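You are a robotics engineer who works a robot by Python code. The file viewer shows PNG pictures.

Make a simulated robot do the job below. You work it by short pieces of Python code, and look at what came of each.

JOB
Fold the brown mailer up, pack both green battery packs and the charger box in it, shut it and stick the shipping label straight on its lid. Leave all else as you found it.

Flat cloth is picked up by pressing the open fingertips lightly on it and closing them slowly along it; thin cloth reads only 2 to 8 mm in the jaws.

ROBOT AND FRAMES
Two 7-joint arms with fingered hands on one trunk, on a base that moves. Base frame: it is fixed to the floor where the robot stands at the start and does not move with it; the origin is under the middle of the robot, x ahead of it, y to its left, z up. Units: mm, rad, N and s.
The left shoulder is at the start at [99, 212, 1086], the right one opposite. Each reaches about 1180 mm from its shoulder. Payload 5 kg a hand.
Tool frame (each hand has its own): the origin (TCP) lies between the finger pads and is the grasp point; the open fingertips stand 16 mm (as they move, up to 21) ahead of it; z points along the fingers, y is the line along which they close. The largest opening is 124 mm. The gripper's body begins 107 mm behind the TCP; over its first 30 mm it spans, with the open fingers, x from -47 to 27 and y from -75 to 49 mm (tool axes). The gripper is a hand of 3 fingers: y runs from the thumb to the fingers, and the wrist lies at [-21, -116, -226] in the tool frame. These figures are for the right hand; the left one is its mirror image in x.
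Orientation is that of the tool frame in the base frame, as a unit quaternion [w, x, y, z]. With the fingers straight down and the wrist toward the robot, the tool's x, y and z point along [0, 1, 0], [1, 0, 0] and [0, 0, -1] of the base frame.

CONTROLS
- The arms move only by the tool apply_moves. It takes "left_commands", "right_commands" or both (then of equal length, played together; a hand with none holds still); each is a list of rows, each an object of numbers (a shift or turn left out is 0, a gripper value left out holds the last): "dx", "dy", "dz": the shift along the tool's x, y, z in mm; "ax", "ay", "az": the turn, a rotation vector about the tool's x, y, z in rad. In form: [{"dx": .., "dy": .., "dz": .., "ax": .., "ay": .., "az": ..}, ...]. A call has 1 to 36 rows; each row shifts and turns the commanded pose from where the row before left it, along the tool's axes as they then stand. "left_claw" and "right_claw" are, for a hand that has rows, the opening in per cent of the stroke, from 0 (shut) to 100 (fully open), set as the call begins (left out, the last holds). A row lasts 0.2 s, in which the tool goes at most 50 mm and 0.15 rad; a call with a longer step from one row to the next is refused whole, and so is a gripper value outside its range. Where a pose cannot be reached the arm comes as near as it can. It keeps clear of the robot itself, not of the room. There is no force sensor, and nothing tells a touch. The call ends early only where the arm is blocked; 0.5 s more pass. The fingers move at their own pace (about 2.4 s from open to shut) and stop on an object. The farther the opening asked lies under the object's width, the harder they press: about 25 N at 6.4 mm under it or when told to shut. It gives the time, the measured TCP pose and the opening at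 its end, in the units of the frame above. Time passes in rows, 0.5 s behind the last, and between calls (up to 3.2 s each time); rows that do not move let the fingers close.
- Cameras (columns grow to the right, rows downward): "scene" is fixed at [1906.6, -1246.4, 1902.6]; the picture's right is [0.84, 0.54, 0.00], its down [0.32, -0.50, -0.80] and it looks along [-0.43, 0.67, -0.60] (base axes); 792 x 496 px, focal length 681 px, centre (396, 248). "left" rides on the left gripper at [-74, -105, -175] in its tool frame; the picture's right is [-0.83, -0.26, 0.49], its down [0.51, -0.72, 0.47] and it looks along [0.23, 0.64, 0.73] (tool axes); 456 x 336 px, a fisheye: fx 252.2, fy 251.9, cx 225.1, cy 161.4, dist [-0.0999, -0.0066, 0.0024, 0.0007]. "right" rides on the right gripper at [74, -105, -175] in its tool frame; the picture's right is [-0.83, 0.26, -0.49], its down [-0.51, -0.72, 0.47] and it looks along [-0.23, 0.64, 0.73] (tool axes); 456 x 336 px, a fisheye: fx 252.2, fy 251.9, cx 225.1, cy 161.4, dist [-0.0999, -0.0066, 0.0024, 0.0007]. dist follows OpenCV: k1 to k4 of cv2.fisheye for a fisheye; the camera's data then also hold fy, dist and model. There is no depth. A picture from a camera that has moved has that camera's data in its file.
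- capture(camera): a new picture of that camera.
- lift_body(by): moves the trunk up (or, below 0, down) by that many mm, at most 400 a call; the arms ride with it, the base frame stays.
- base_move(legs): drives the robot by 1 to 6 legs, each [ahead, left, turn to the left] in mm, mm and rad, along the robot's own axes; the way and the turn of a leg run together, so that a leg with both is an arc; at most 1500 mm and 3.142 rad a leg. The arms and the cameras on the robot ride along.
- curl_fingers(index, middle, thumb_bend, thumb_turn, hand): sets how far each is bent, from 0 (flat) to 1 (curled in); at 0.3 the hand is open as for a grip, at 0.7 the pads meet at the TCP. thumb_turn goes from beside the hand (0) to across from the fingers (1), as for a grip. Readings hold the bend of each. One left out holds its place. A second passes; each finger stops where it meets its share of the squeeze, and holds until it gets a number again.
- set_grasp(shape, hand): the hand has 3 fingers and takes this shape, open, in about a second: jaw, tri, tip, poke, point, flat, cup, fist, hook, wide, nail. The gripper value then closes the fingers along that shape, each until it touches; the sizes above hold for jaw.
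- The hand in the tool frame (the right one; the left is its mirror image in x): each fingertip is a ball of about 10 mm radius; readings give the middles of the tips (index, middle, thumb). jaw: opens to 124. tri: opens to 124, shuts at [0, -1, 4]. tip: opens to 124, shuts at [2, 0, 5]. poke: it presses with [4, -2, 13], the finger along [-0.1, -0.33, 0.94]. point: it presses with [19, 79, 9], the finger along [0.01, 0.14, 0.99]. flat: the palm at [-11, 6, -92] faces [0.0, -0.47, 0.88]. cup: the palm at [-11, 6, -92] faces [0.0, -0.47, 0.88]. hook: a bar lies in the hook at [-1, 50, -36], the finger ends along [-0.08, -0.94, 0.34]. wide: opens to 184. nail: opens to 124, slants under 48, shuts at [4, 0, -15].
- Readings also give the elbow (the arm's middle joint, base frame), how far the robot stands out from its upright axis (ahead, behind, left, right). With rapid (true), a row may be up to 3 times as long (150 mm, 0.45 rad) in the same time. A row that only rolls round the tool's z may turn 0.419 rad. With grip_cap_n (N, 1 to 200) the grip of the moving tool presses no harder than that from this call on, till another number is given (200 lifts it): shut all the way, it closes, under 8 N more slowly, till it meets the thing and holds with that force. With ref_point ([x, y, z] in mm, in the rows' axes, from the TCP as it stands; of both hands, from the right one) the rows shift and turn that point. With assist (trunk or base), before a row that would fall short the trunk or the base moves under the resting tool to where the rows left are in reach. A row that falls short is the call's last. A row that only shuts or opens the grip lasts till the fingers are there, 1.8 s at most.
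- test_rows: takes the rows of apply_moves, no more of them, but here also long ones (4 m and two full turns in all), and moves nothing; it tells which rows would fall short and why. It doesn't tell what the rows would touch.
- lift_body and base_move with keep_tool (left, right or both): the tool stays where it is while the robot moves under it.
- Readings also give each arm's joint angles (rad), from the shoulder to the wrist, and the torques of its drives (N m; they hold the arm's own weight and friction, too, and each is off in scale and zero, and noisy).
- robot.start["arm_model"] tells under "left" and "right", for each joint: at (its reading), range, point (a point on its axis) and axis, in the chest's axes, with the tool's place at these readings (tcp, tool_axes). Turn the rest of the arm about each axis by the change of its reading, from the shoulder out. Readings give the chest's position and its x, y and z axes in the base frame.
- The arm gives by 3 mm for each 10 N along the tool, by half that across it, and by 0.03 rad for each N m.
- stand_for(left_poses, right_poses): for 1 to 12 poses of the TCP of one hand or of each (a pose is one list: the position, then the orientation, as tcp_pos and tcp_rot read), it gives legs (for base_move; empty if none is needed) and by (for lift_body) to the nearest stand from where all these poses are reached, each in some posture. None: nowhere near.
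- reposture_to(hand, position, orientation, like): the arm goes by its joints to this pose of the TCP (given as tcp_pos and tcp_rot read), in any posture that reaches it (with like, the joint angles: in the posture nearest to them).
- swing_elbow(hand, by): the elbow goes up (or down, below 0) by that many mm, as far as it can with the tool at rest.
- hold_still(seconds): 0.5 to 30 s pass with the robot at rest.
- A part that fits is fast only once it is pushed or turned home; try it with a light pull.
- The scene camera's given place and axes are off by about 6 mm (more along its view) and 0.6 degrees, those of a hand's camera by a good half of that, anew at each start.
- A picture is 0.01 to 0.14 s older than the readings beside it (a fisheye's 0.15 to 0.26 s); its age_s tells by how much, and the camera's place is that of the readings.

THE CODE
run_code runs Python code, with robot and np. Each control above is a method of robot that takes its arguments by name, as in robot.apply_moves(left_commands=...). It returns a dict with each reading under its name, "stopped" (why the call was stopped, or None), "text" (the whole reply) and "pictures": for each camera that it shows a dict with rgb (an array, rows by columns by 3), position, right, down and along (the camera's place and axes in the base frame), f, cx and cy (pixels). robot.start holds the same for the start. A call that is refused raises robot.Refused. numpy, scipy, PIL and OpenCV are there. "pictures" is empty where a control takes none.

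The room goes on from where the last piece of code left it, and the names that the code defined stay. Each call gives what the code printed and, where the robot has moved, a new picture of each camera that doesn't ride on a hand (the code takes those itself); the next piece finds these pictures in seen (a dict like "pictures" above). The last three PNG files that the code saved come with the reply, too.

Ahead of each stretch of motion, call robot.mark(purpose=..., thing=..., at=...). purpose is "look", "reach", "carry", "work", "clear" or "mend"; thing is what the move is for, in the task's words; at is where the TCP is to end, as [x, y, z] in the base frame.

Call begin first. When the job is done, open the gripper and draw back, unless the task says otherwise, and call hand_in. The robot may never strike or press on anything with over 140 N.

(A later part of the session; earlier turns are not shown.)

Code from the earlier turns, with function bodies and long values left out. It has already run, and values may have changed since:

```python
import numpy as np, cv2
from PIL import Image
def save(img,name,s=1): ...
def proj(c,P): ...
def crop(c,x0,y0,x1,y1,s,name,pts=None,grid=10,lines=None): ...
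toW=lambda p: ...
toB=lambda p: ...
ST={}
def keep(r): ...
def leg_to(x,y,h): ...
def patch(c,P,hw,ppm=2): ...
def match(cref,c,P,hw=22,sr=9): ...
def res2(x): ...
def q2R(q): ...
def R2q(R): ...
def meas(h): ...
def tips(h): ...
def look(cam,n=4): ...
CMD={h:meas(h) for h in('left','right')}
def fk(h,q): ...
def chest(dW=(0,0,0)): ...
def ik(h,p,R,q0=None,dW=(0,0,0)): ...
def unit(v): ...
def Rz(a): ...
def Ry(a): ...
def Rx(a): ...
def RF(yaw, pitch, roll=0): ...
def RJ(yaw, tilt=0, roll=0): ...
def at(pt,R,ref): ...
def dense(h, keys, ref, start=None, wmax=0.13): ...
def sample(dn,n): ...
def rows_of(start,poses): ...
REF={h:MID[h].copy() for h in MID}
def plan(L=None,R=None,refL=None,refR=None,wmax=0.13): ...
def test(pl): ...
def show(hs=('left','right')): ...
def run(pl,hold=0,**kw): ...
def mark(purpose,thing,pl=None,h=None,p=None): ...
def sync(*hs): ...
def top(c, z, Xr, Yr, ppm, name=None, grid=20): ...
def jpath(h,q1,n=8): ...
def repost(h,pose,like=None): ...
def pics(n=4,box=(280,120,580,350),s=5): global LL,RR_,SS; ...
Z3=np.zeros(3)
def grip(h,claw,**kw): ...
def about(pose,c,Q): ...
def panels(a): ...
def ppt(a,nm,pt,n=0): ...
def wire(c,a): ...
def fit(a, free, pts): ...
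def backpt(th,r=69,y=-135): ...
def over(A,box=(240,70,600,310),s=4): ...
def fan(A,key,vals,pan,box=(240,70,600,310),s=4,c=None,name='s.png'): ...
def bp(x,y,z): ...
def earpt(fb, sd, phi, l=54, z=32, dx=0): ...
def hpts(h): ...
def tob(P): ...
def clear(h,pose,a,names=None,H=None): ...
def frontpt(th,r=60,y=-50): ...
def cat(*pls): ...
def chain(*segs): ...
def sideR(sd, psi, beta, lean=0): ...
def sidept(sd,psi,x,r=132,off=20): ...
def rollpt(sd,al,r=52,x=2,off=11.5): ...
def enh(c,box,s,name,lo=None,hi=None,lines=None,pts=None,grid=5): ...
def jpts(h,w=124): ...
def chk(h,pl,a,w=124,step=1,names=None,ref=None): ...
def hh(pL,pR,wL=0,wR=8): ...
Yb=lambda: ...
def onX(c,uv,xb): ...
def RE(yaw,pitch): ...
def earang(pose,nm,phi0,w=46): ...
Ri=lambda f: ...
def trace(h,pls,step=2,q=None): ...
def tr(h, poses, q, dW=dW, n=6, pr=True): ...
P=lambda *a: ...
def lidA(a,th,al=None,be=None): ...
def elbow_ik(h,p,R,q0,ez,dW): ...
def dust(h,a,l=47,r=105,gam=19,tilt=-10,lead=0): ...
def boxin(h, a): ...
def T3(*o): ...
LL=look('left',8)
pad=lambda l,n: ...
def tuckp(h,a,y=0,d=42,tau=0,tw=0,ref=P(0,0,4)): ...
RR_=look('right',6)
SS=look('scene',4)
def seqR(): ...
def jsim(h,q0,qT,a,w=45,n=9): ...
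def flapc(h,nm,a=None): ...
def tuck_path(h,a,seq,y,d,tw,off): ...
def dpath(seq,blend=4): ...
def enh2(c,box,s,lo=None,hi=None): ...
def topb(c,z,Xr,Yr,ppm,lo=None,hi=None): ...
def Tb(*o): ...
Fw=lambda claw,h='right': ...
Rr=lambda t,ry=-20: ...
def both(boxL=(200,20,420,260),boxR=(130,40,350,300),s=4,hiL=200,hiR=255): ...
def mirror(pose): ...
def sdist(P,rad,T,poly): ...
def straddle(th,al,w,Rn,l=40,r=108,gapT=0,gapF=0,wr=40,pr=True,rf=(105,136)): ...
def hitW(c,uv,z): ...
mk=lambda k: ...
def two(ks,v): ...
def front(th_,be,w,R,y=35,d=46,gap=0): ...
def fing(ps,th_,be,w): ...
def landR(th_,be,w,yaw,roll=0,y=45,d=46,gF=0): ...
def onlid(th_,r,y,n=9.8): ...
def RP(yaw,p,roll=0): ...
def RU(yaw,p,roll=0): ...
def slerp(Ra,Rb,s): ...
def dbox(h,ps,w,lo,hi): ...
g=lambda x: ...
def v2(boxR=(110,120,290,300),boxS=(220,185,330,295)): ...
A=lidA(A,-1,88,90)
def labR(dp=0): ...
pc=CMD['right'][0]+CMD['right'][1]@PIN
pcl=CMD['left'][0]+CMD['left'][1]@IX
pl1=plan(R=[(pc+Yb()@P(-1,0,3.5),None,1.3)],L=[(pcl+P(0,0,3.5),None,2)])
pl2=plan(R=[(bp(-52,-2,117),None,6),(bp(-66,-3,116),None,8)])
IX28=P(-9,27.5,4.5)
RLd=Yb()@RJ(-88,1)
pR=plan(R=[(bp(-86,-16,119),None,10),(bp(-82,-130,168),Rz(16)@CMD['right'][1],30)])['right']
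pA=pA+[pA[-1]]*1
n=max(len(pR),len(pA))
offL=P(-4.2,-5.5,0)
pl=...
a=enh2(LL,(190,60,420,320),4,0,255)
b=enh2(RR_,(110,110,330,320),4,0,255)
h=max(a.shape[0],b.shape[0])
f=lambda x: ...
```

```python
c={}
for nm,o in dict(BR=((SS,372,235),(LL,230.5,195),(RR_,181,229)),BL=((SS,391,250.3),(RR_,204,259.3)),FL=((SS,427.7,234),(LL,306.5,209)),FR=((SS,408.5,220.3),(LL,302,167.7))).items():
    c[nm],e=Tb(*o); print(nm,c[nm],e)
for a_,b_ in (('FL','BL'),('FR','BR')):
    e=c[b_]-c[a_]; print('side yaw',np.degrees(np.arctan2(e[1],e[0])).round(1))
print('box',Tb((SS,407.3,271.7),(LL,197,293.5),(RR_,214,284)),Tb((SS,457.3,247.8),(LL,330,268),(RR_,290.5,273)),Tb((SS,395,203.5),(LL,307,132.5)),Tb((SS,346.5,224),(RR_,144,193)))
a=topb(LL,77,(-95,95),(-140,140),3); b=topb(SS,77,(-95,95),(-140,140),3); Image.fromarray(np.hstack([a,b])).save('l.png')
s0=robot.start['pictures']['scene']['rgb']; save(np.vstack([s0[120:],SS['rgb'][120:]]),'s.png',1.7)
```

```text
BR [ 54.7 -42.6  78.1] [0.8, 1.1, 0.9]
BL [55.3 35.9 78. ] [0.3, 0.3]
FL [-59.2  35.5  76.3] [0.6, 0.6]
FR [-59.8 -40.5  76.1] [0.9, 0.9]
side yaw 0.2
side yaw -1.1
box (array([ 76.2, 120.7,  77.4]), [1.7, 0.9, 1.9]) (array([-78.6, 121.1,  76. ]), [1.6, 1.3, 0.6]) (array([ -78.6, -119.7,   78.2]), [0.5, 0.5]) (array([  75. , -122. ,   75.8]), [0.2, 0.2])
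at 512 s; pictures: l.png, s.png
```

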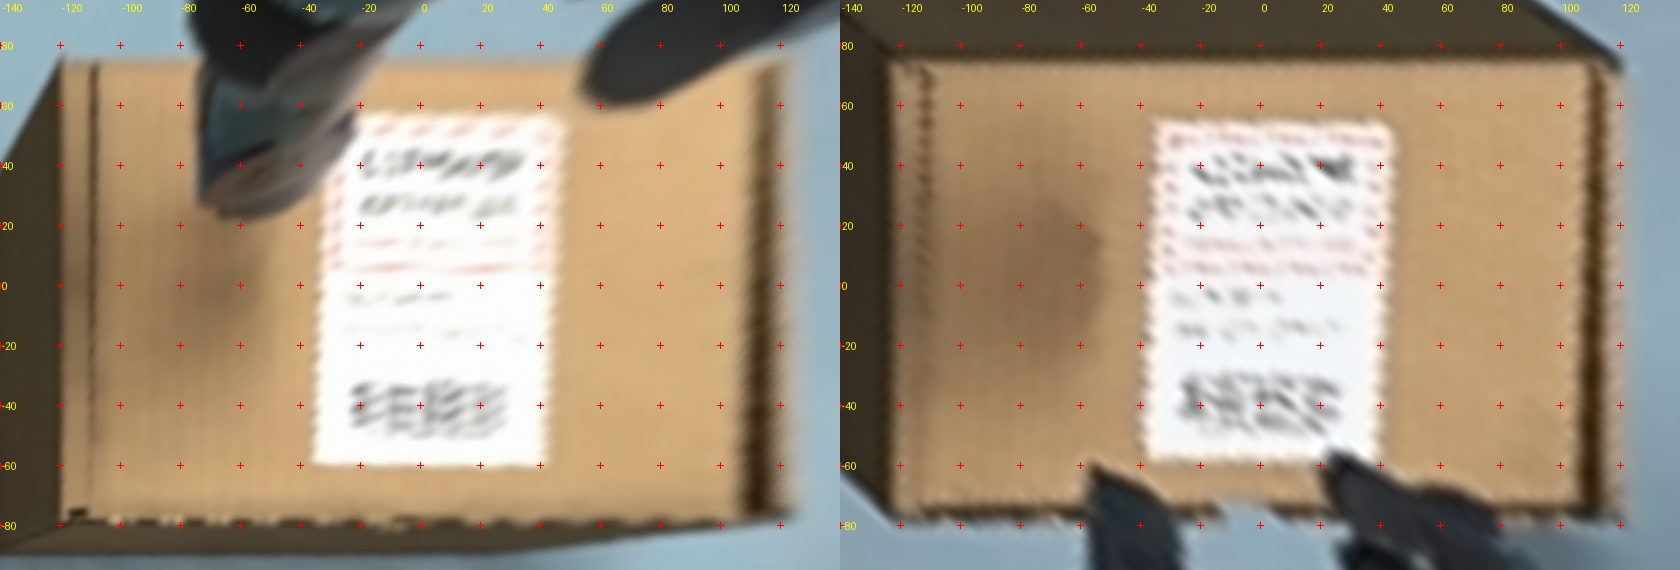

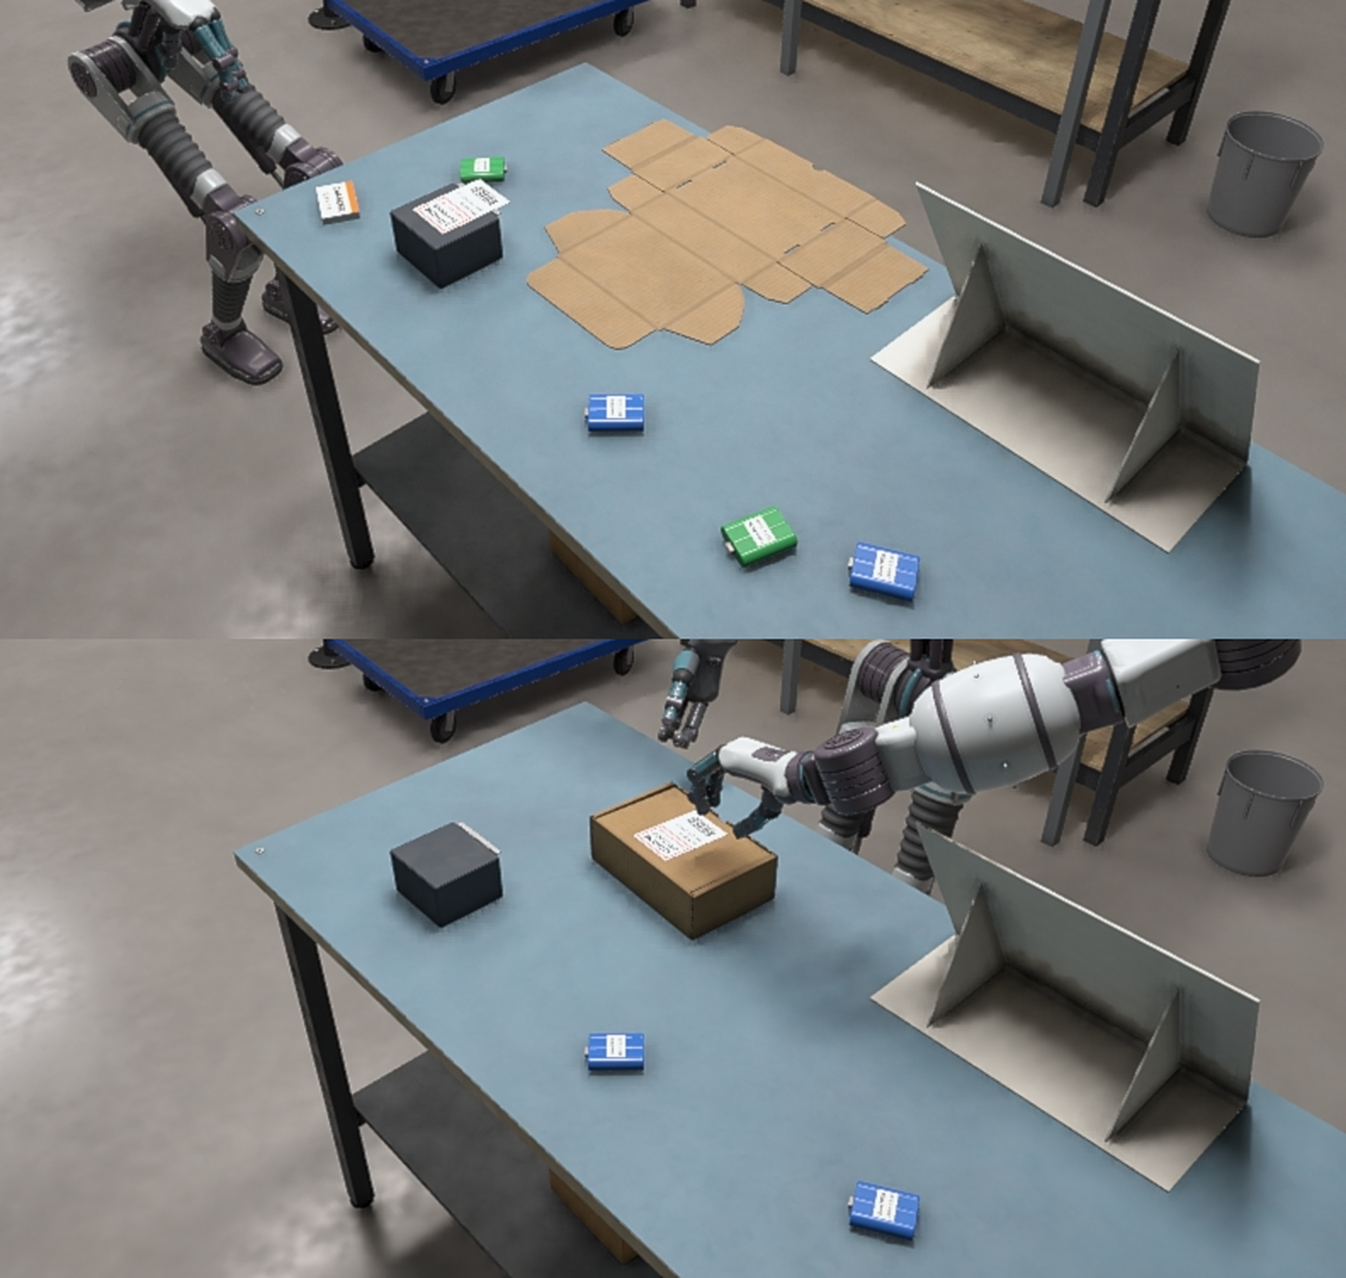

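```python
print(list(ST.keys()))
a=enh2(LL,(290,230,360,310),10,0,200); b=enh2(LL,(280,115,340,175),10,0,220); c_=enh2(RR_,(135,155,195,215),10,0,230)
h=max(x.shape[0] for x in (a,b,c_)); f=lambda x:np.pad(x,((0,h-x.shape[0]),(0,0),(0,0)))
Image.fromarray(np.hstack([f(a),f(b),f(c_)])).save('l.png')
```

```text
['stopped', 'time_s', 'left_tcp_pos', 'left_tcp_rot', 'left_gripper_width', 'left_shape', 'left_bend', 'left_fingertips', 'left_joint angles', 'left_joint torques', 'left_elbow', 'right_tcp_pos', 'right_tcp_rot', 'right_gripper_width', 'right_shape', 'right_bend', 'right_fingertips', 'right_joint angles', 'right_joint torques', 'right_elbow', 'trunk travel left (down, up)', 'robot x, y, heading', 'stands out', 'chest position', 'chest axes', 'arm_model', 'cut short', 'right hand out of reach, approached as far as the arm can', "left joints allow a turn about the tool's z of", "right joints allow a turn about the tool's z of", 'taken']
at 512 s; pictures: l.png
```

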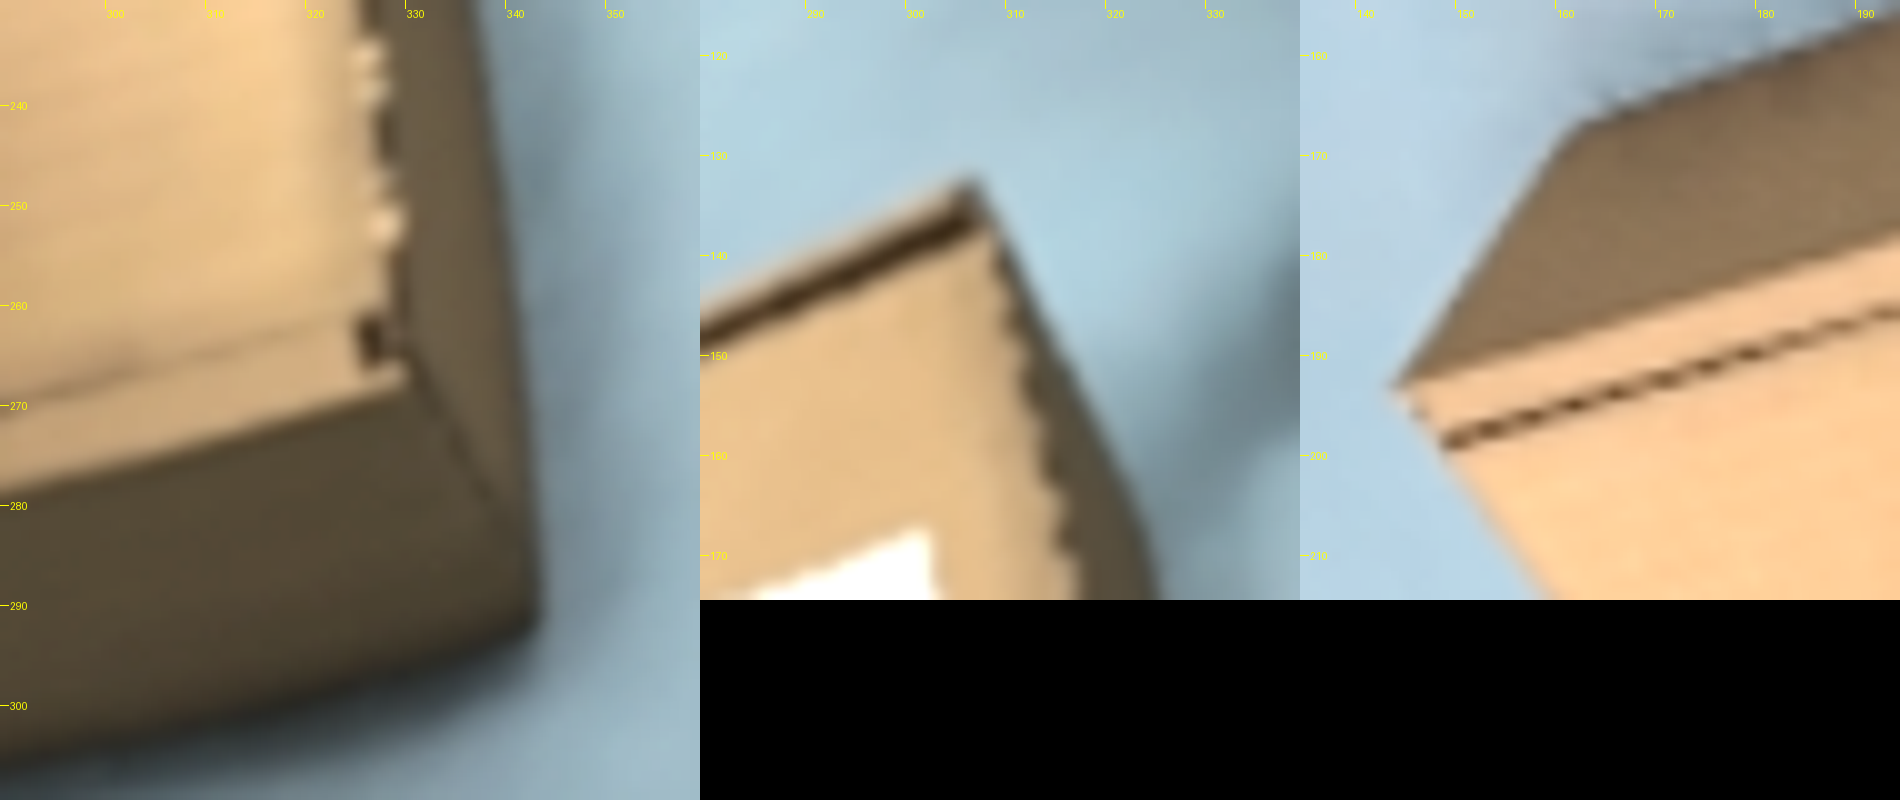

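```python
offL=P(-4.5,-5.5,1); RLs=Yb()@RJ(-88,4)
pl=plan(L=[(bp(-11,104,118)-offL,RLs,24),(bp(-12,114,96)-offL,RLs,12),(bp(-12,114,88)-offL,None,5),(bp(-12,114,73)-offL,None,4)])
def standgap(pls):
    q=np.array(ST['left_joint angles']); out=[]
    E=np.array([[97,y,262] for y in range(341,761,20)]+[[-42+0.53*z,341,z] for z in range(0,262,20)])
    for p,R in pls:
        q,e,pts=ik('left',p,R,q); S=np.linspace(pts[3],pts[5],15); out.append(int(np.linalg.norm(S[:,None]-E[None],axis=2).min()))
    return out
print(standgap([meas('left')]),standgap(pl['left'])); Pj,rad=jpts('left',35); print(tob(pl['left'][-1][0]+offL+Pj[[0,4,8]]@RLs.T).round(1)); test(pl)
```

```text
[90] [96, 109, 125, 124, 114, 108, 105, 102, 99, 97, 94]
[[-12.  114.   73. ]
 [ 13.  114.9  73. ]
 [ -4.9 169.3  71.7]]
11 rows: every row is in reach
left fingertips at the last pose, as now bent (base frame): [[1312.0, -114.0, 923.0], [1304.0, -136.0, 923.0], [1363.0, -138.0, 920.0]]
at 512 s; pictures: scene
```

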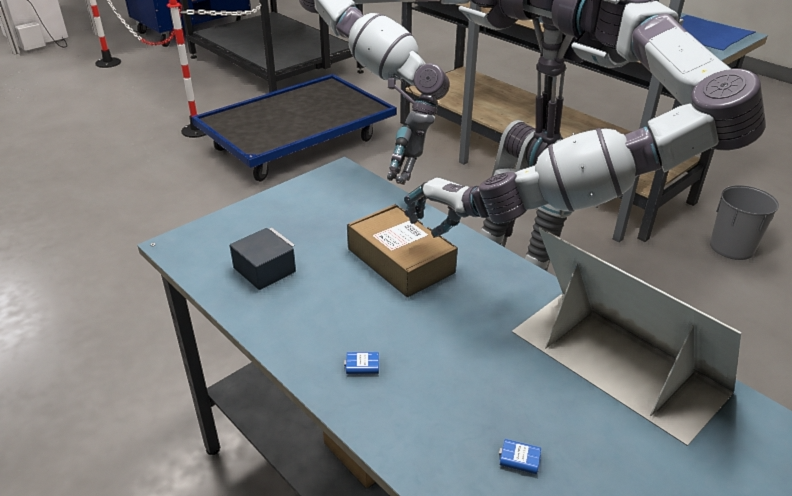

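```python
RLs=Yb()@Ry(-6)@RJ(-84,0)
pl=plan(L=[(bp(-5,103,120)-offL,RLs,22),(bp(-2,114,97)-offL,RLs,12)])
print(standgap(pl['left']))
mark('reach','left side wall of the mailer',pl,'left')
run(pl)
pcl=CMD['left'][0]+CMD['left'][1]@IX28; offL=tips('left')[0]-pcl; print(tob(tips('left')).round(1))
pl=plan(L=[(bp(-2,114.5,88)-offL,None,5),(bp(-2,114.5,73)-offL,None,4)]); print(standgap(pl['left']))
mark('work','left side wall of the mailer',pl,'left')
run(pl,hold=10)
print(tob(tips('left')).round(1))
pics(); crop(SS,335,170,500,305,7,'s.png')
```

```text
[99, 114, 130, 139, 130, 120]
t 513.8 rows 6
left tcp [159.4 124.8 101.3] off [-3.8 -3.8  0.2] rot mrad [ 0.2 -6.9 -2.6] ref off [-3.8 -3.7  0.1] w 34.3 [0.59, 0.59, 0.59, 1.0]
   tips [[152.0, 97.7, 96.4], [175.5, 98.3, 98.0], [159.7, 152.4, 97.1]] elbow [-110.  510.  562.] q [1.873, 0.918, -2.251, 1.81, -0.918, 0.531, 1.916]
[[ -0.7 116.4  96.4]
 [ 22.6 119.2  98. ]
 [  1.8 171.5  97.1]]
[112, 109, 106, 103, 100, 98]
t 517.4 rows 16
left tcp [156.9 121.   93. ] off [-4.8 -5.8 15.3] rot mrad [-20.  -16.7  -2.4] ref off [-4.8 -5.9 15.7] w 34.3 [0.59, 0.59, 0.59, 1.0]
   tips [[150.0, 94.9, 87.9], [172.9, 94.2, 90.4], [157.2, 148.5, 88.3]] elbow [-120.  516.  536.] q [1.789, 0.939, -2.173, 1.798, -0.955, 0.538, 1.911]
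[[ -2.4 113.4  87.9]
 [ 20.5 114.9  90.4]
 [ -0.3 167.4  88.3]]
at 517 s; pictures: scene, l.png, s.png
```

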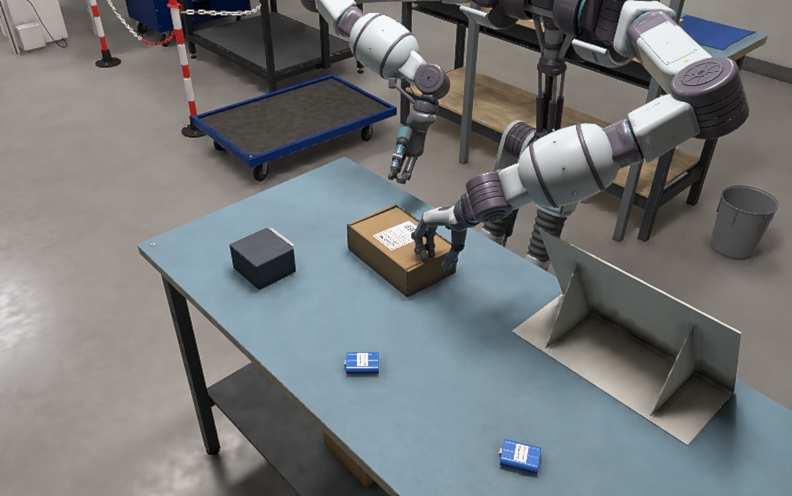

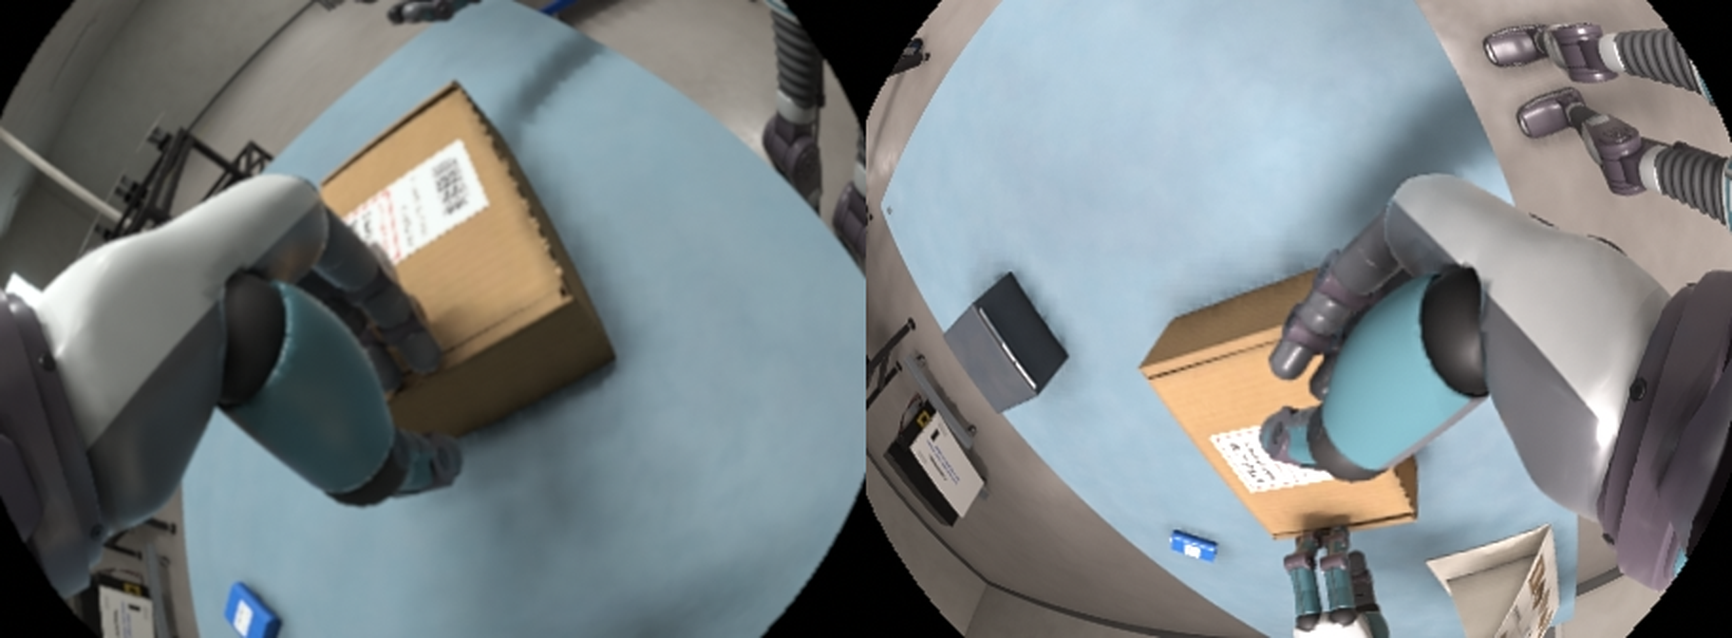

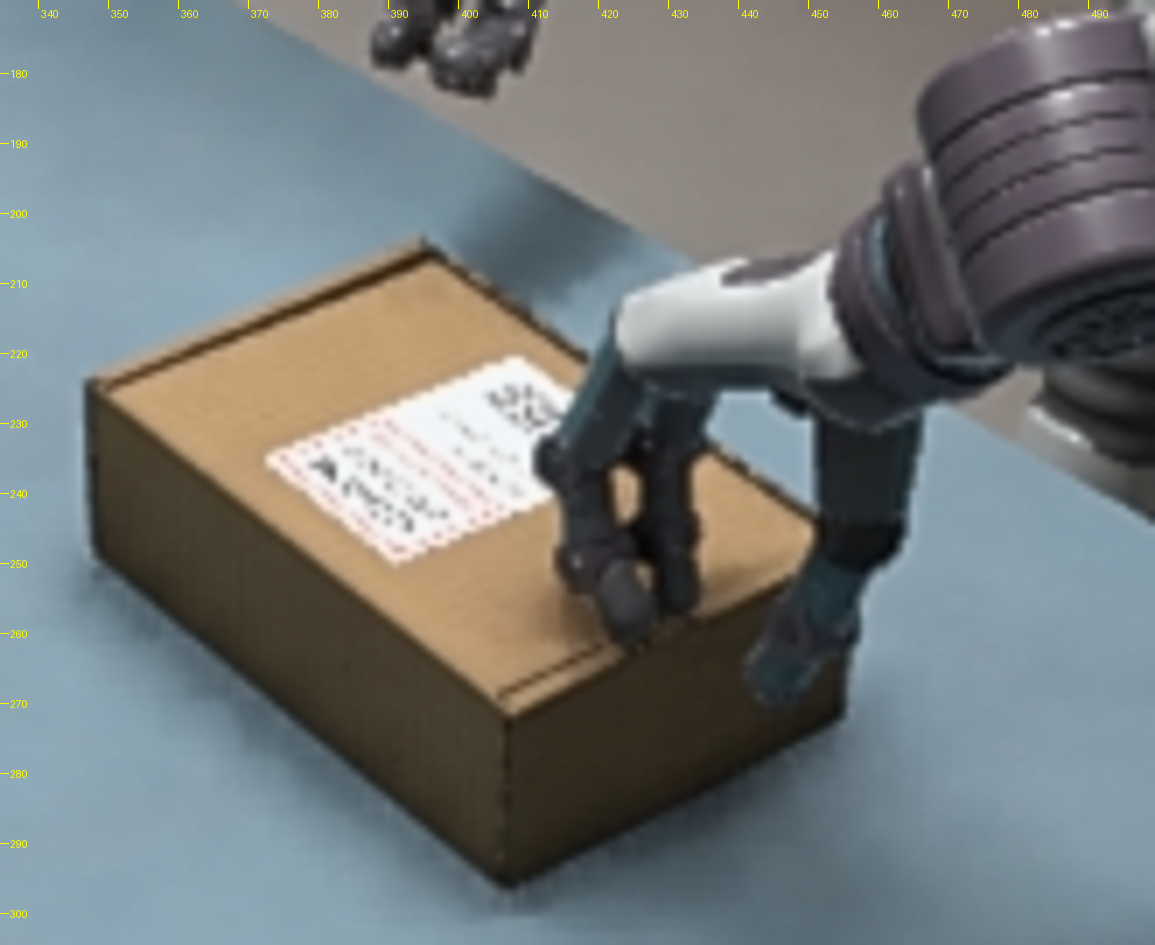

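```python
pl=plan(L=[(bp(-2,114,90)-offL,None,4),(bp(-3,114,104)-offL,None,10)])
mark('clear','mailer',pl,'left')
run(pl)
REF['left']=Z3; REF['right']=Z3
pl=plan(L=[(P(140,128,165),None,28),(P(70,150,270),Yb()@RJ(-70,8),38)],R=[(P(48,-175,205),None,25),(P(60,-250,270),Rz(8)@CMD['right'][1],32)])
print(standgap(pl['left'])); test(pl)
mark('clear','mailer',pl,'left')
run(pl,left_claw=100,right_claw=100,grip_cap_n=200)
pics(); crop(SS,215,170,490,310,5,'s.png')
```

```text
t 519.8 rows 6
left tcp [155.8 122.8 109. ] off [-4.8 -3.6  0.3] rot mrad [ 2.9 -6.5  0.3] ref off [-4.8 -3.6  0.2] w 34.9 [0.59, 0.58, 0.59, 1.0]
   tips [[148.7, 95.6, 103.1], [172.0, 95.1, 105.9], [156.0, 150.4, 104.9]] elbow [-119.  516.  552.] q [1.843, 0.937, -2.199, 1.824, -0.979, 0.559, 1.97]
[138, 155, 171, 184, 202, 223]
6 rows: right hand would fall short: row 2, 3, 4, 5, 6 (row 2: joint 4 at its end (1 is at the shoulder); short by 10.0 mm and 0.0 rad; the last pose is in reach with the trunk moved by -350.0 mm; with assist the robot looks for a place from which the rows are in reach)
left fingertips at the last pose, as now bent (base frame): [[1349.0, -44.0, 1120.0], [1348.0, -68.0, 1120.0], [1403.0, -51.0, 1113.0]]
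right fingertips at the last pose, as now bent (base frame): [[985.0, 46.0, 1105.0], [1007.0, 54.0, 1103.0], [999.0, 41.0, 1140.0]]
t 521.4 rows 6
left tcp [136.7 120.8 159.6] off [  66.7  -29.2 -110.4] rot mrad [ 144.3  -89.9 -236.1] ref off [  66.7  -29.2 -110.4] w 119.1 [0.31, 0.31, 0.2, 0.99]
   tips [[129.1, 53.0, 154.2], [154.3, 50.3, 157.2], [136.4, 191.9, 156.4]] elbow [-143.  532.  569.] q [1.923, 1.0, -2.175, 1.92, -1.047, 0.616, 2.082]
right tcp [  52.  -164.1  197.8] off [ -8.   85.9 -72.2] rot mrad [  -3.1    2.6 -140.9] ref off [ -8.   85.9 -72.2] w 103.3 [0.36, 0.36, 0.37, 0.99]
   tips [[44.1, -182.8, 136.9], [33.7, -160.3, 136.1], [69.4, -150.1, 256.1]] elbow [-118. -624.  531.] q [1.763, 0.876, -2.133, 2.513, -2.635, 1.169, 1.442]
at 522 s; pictures: scene, l.png, s.png
```

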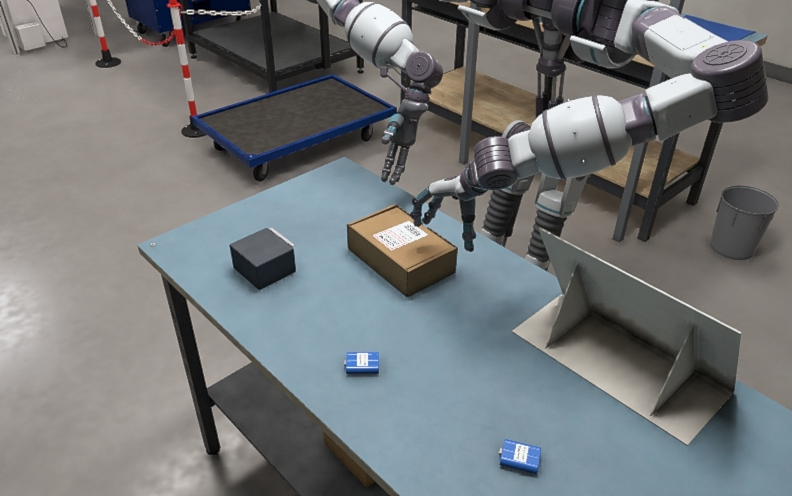

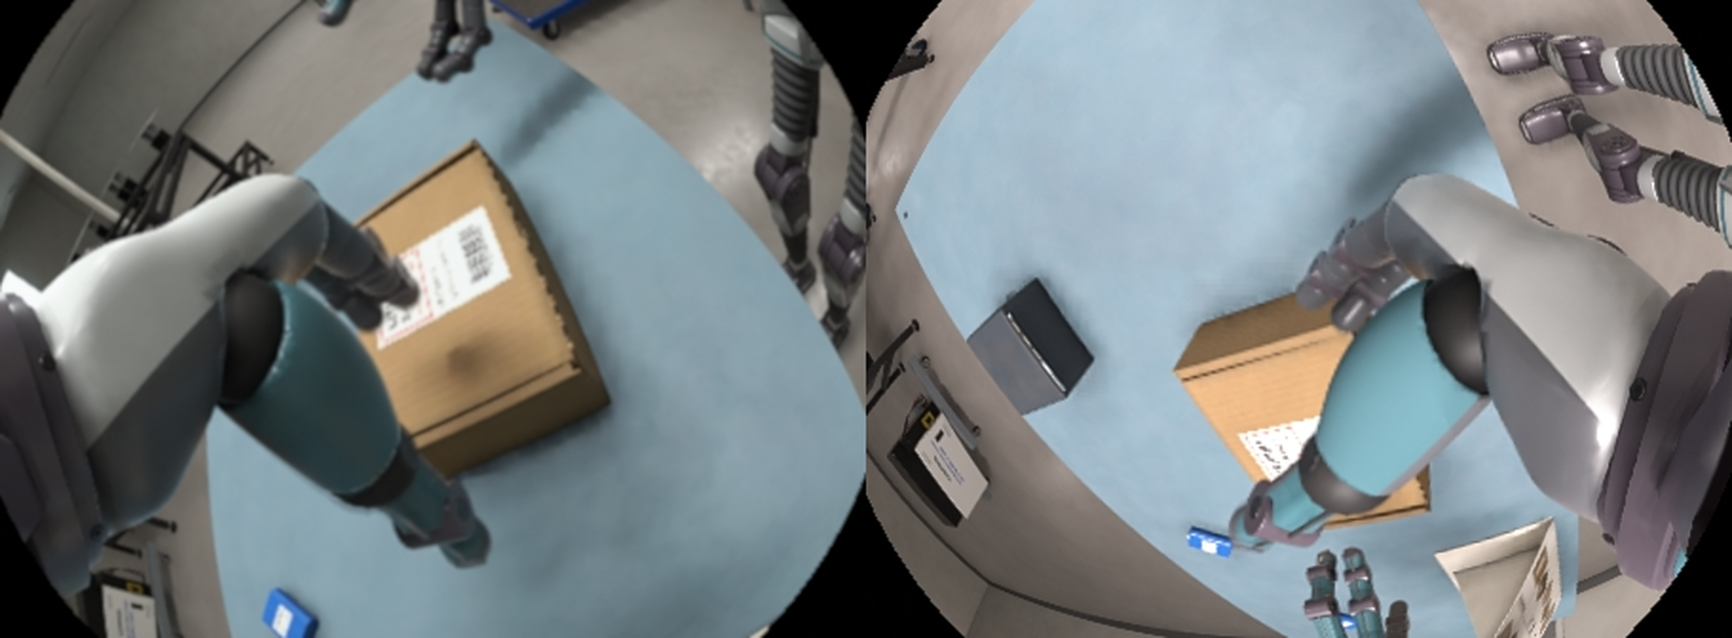

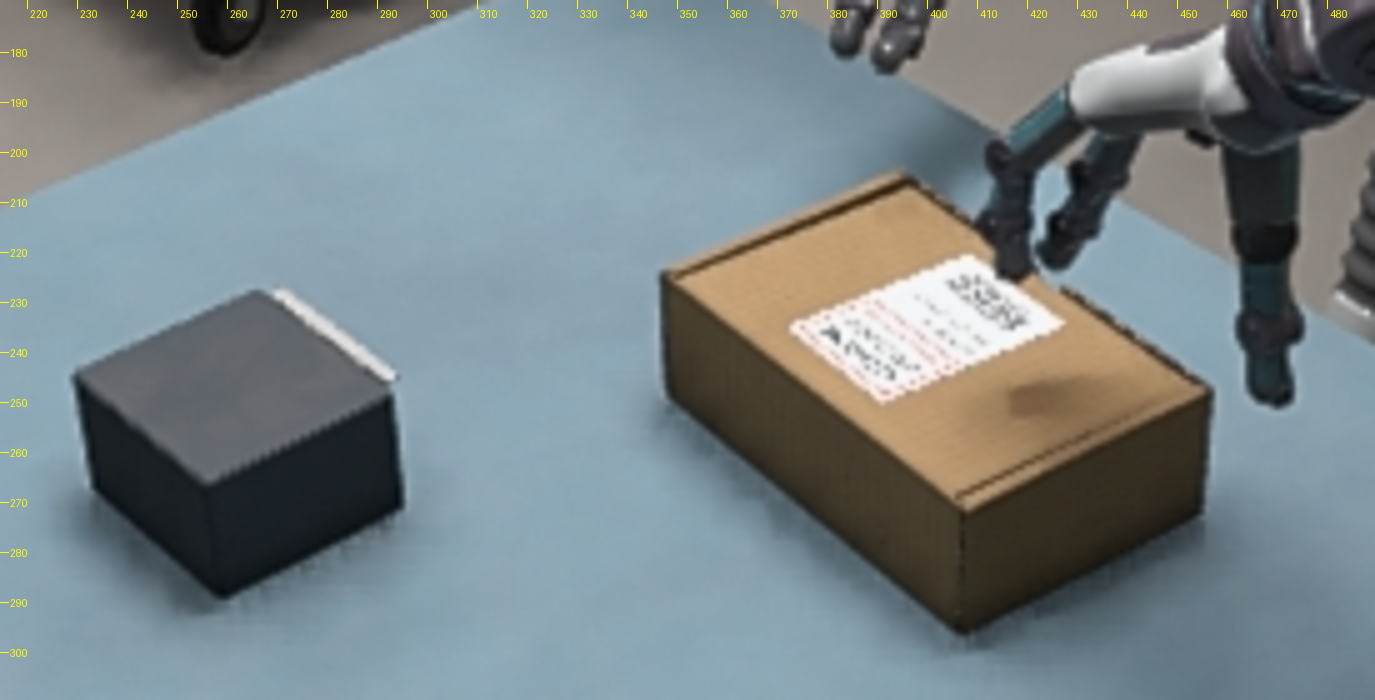

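```python
sync()
from scipy.ndimage import map_coordinates
def prof(c,X,Ys,z=77.5):
    out=[]
    for x in X:
        uv=proj(c,toB(np.array([bp(x,y,z) for y in Ys]))); out.append(map_coordinates(c['rgb'].astype(float).mean(2),[uv[:,1],uv[:,0]],order=1))
    return np.mean(out,0)
for nm,c_ in (('LL',LL),('RR',RR_),('SS',SS)):
    cp=tob(toW(c_['position'])); print(nm,cp.round())
    for sg in (1,-1):
        Ys=sg*np.arange(96,130,1.5); X=np.arange(35,66,3) if nm=='RR' else np.arange(-60,-25,3)
        print('  side',sg,'cot',((sg*113-cp[1])*sg/(cp[2]-78)).round(2),prof(c_,X,Ys).round().astype(int).tolist())
a=topb(LL,77.5,(-95,95),(-140,140),3); b=topb(RR_,77.5,(-95,95),(-140,140),3); Image.fromarray(np.hstack([a,b])).save('l.png')
```

```text
LL [-122.  234.  320.]
  side 1 cot -0.5 [121, 120, 120, 121, 121, 121, 119, 115, 112, 109, 95, 73, 80, 102, 110, 112, 108, 91, 62, 46, 46, 47, 47]
  side -1 cot 1.43 [152, 149, 143, 133, 115, 94, 71, 54, 51, 58, 78, 100, 120, 138, 149, 157, 161, 163, 164, 164, 165, 165, 165]
RR [-164. -278.  359.]
  side 1 cot 1.39 [147, 141, 136, 131, 128, 126, 126, 125, 126, 126, 124, 123, 121, 123, 125, 130, 133, 137, 140, 143, 145, 144, 143]
  side -1 cot -0.59 [192, 193, 191, 189, 188, 187, 185, 180, 162, 126, 107, 137, 169, 179, 182, 179, 165, 133, 106, 98, 101, 104, 110]
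SS [ 856. 1059. 1055.]
  side 1 cot -0.97 [125, 125, 124, 124, 124, 125, 124, 122, 120, 116, 113, 109, 109, 112, 116, 118, 112, 95, 72, 53, 42, 41, 43]
  side -1 cot 1.2 [152, 153, 154, 154, 150, 136, 111, 82, 58, 47, 54, 75, 104, 131, 147, 154, 152, 148, 143, 140, 139, 140, 141]
at 522 s; pictures: l.png
```

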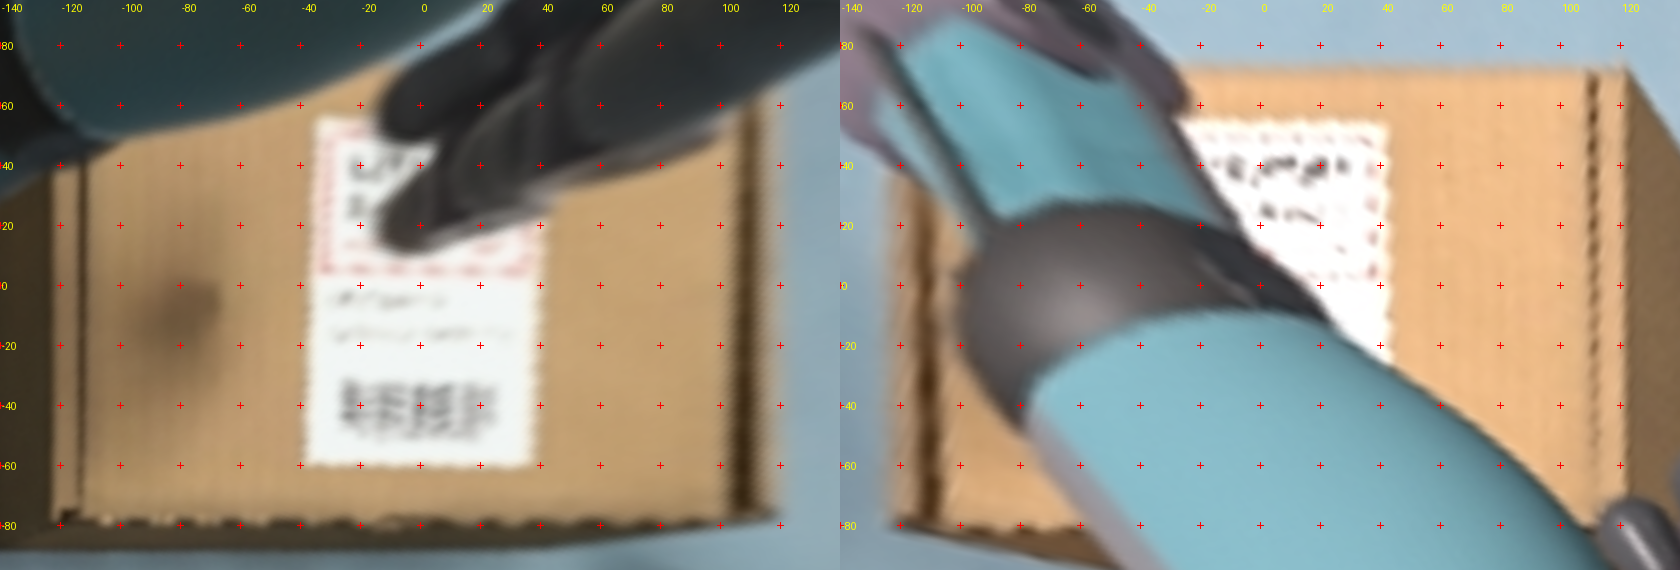

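```python
REF['left']=IX28; REF['right']=Z3; offL=P(-5,-5,0.5); sync(); CMD['left']=(CMD['left'][0]-offL,CMD['left'][1])
RLs=Yb()@Ry(-6)@RJ(-84,-10)
pl=plan(L=[(bp(-5,10,150)-offL,Yb()@Ry(-6)@RJ(-84,-4),26),(bp(-2,-104,118)-offL,RLs,30),(bp(-2,-114,97)-offL,RLs,12)],R=[(P(95,-255,235),RU(30,30,-3),30),(P(120,-350,280),RU(38,42,0),30)])
print([hh(a,b,60,124)[0] for a,b in zip(pl['left'],pl['right'])]); test(pl); trace('right',pl['right'],3)
Pj,rad=jpts('left',35); print(tob(pl['left'][-1][0]+offL+Pj[[0,4,8]]@RLs.T).round(1))
```

```text
[196, 187, 179, 173, 162, 153, 146, 146, 164, 187]
10 rows: every row is in reach
left fingertips at the last pose, as now bent (base frame): [[1057.0, -39.0, 940.0], [1046.0, -62.0, 942.0], [1187.0, -78.0, 966.0]]
right fingertips at the last pose, as now bent (base frame): [[857.0, 57.0, 1074.0], [880.0, 66.0, 1073.0], [903.0, -26.0, 1182.0]]
[ -63. -171.  205.] [ 1.8  0.9 -2.1  2.5 -2.5  1.1  1.3] 0.0 elbow [-137. -641.  548.] wrist [-107. -228.  389.]
[ -32. -222.  227.] [ 2.   1.1 -2.1  2.4 -2.1  1.   1. ] 0.0 elbow [-192. -677.  579.] wrist [ -54. -283.  433.]
[  -8. -277.  252.] [ 2.1  1.1 -2.1  2.3 -1.8  1.1  0.6] 0.0 elbow [-235. -699.  590.] wrist [  -7. -337.  476.]
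[  10. -332.  280.] [ 2.1  1.2 -2.1  2.2 -1.6  1.2  0.3] 0.0 elbow [-260. -709.  595.] wrist [  36. -389.  517.]
[[  -2.  -114.    97. ]
 [  22.7 -111.4   99.6]
 [   0.1  -59.6  109.3]]
at 524 s; pictures: scene
```

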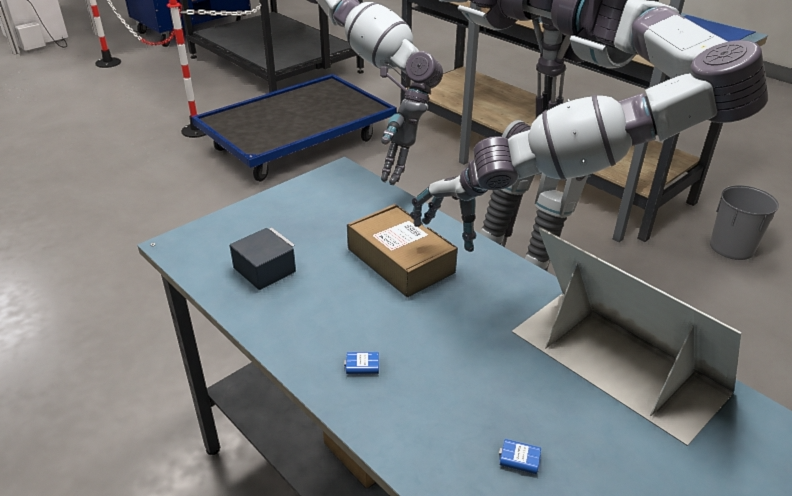

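```python
mark('reach','right side wall of the mailer',pl,'left')
run(pl,hold=1,left_claw=28)
pcl=CMD['left'][0]+CMD['left'][1]@IX28; p,R=meas('left'); offL=p+R@IX28-pcl; print(offL,tob(tips('left')).round(1))
if np.linalg.norm(tob(tips('left')[0])-[-2,-114,97])<8:
    pl=plan(L=[(bp(-2,-114,89)-offL,None,5),(bp(-2,-114,73)-offL,None,4)])
    mark('work','right side wall of the mailer',pl,'left')
    run(pl,hold=10)
    print(tob(tips('left')).round(1))
pics(); crop(SS,335,170,500,305,7,'s.png')
```

```text
t 527.3 rows 11
left tcp [ 137.3 -103.8  107.5] off [-4.  -3.8  1.2] rot mrad [-0.2  3.8 -2.1] ref off [-4.1 -3.8  1.2] w 32.8 [0.59, 0.59, 0.59, 1.0]
   tips [[131.1, -129.5, 97.0], [153.9, -129.4, 100.2], [137.1, -75.8, 108.3]] elbow [ 14. 290. 634.] q [1.99, 0.37, -2.354, 1.829, -1.36, 0.372, 2.812]
right tcp [ 118.8 -350.6  278.8] off [-1.2 -0.6 -1.2] rot mrad [ 5.3  0.6 -1.4] ref off [-1.2 -0.6 -1.2] w 118.4 [0.3, 0.3, 0.33, 0.98]
   tips [[89.0, -384.3, 222.4], [74.4, -365.5, 221.9], [157.2, -320.4, 331.4]] elbow [-261. -710.  594.] q [2.154, 1.203, -2.126, 2.183, -1.559, 1.189, 0.262]
[-4.1 -3.8  1.2] [[   0.4 -111.8   97. ]
 [  23.  -109.5  100.2]
 [   1.1  -57.8  108.3]]
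t 531.0 rows 16
left tcp [ 137.1 -104.1   96. ] off [-3.4 -2.9 14.4] rot mrad [-31.5  -4.1 -10.1] ref off [-3.6 -3.1 15.2] w 36.3 [0.6, 0.57, 0.59, 1.0]
   tips [[129.2, -129.9, 86.9], [153.4, -133.7, 89.1], [137.0, -76.1, 95.9]] elbow [ 17. 298. 620.] q [1.96, 0.377, -2.353, 1.817, -1.372, 0.34, 2.793]
[[  -1.5 -112.3   86.9]
 [  22.9 -113.8   89.1]
 [   1.1  -58.    95.9]]
at 531 s; pictures: scene, l.png, s.png
```

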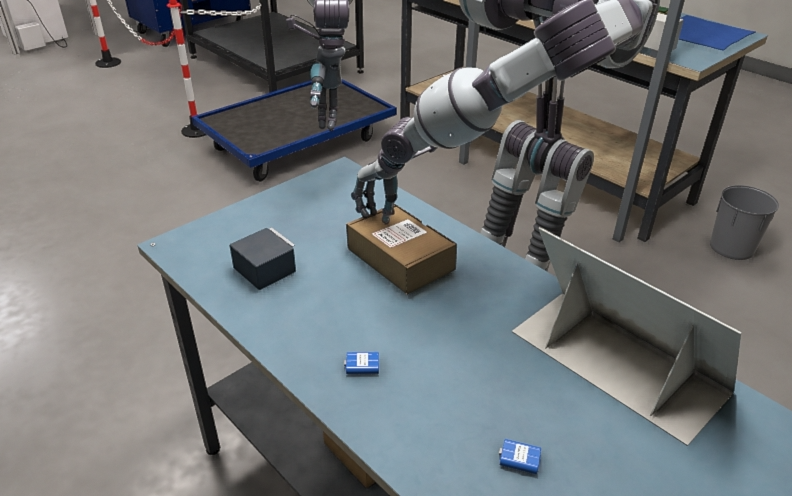

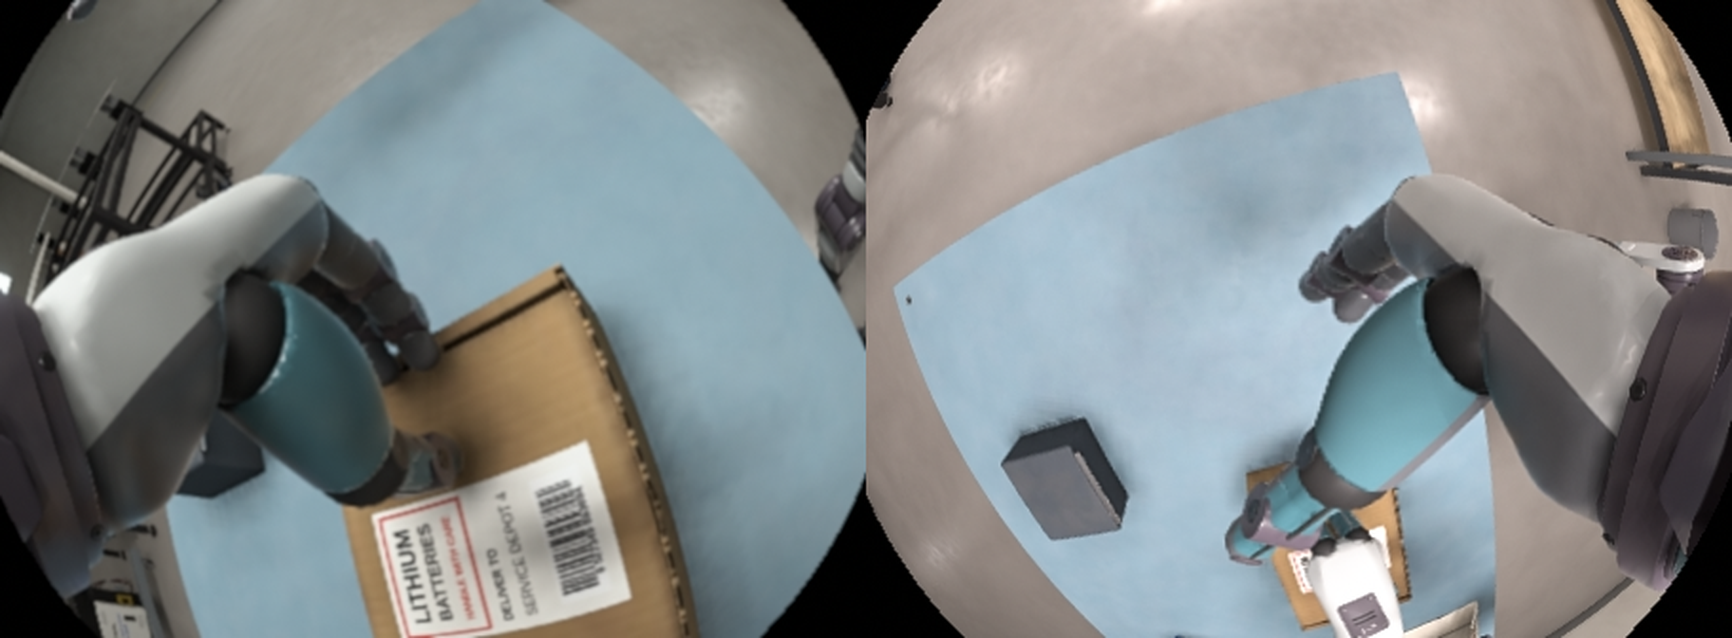

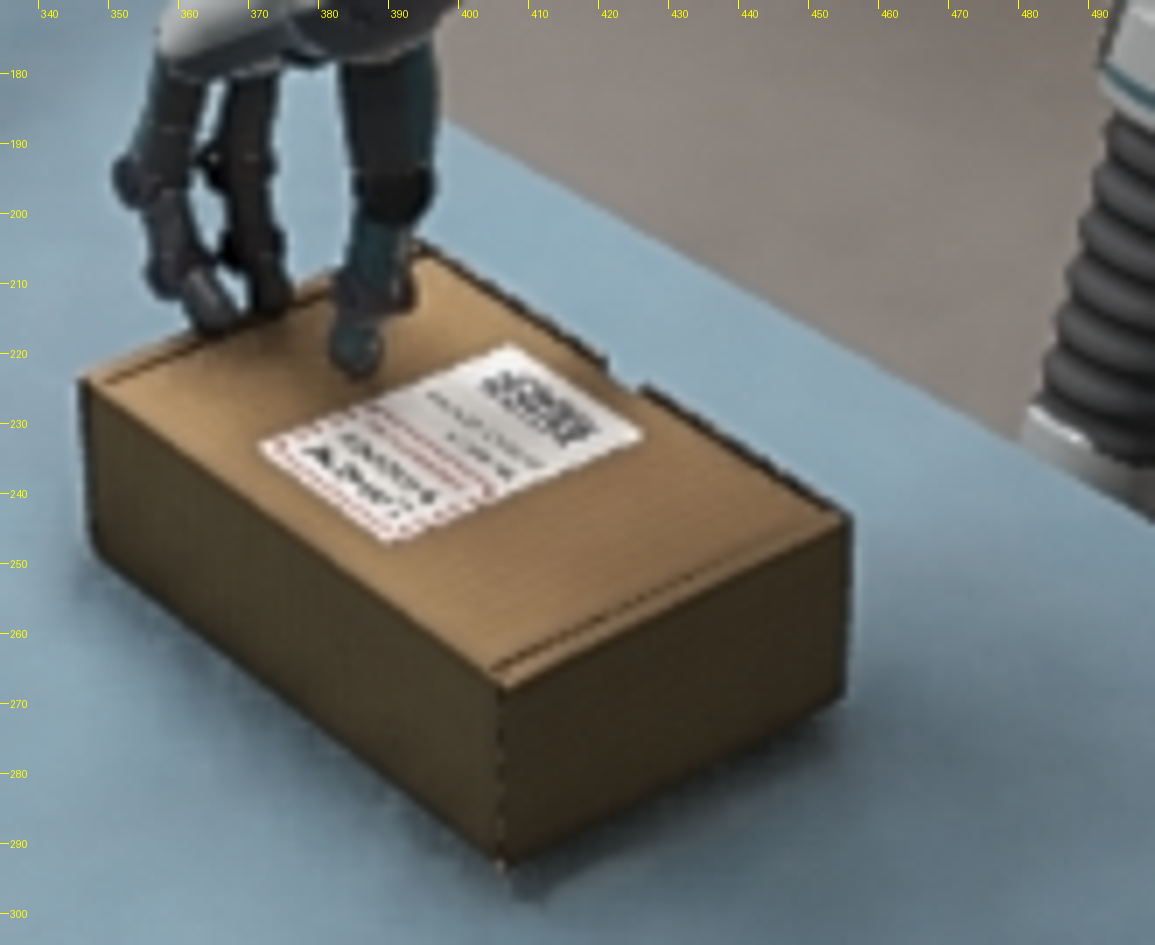

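```python
pl=plan(L=[(bp(-2,-111,74)-offL,None,1)])
mark('mend','mailer',pl,'left')
run(pl,hold=2)
print(tob(tips('left')).round(1))
pics(); crop(SS,335,170,500,305,7,'s.png',lines=wire(SS,A))
```

```text
t 532.7 rows 6
left tcp [ 136.7 -101.1   97.5] off [-4.  -2.9 14.9] rot mrad [-36.    6.6  -7.8] ref off [-4.3 -3.2 15.9] w 35.8 [0.54, 0.59, 0.59, 1.0]
   tips [[129.1, -133.9, 87.0], [153.0, -125.9, 91.1], [136.6, -73.0, 97.3]] elbow [ 14. 304. 617.] q [1.951, 0.394, -2.337, 1.815, -1.347, 0.356, 2.763]
[[  -1.3 -116.3   87. ]
 [  21.7 -106.1   91.1]
 [   0.4  -55.1   97.3]]
at 533 s; pictures: scene, l.png, s.png
```

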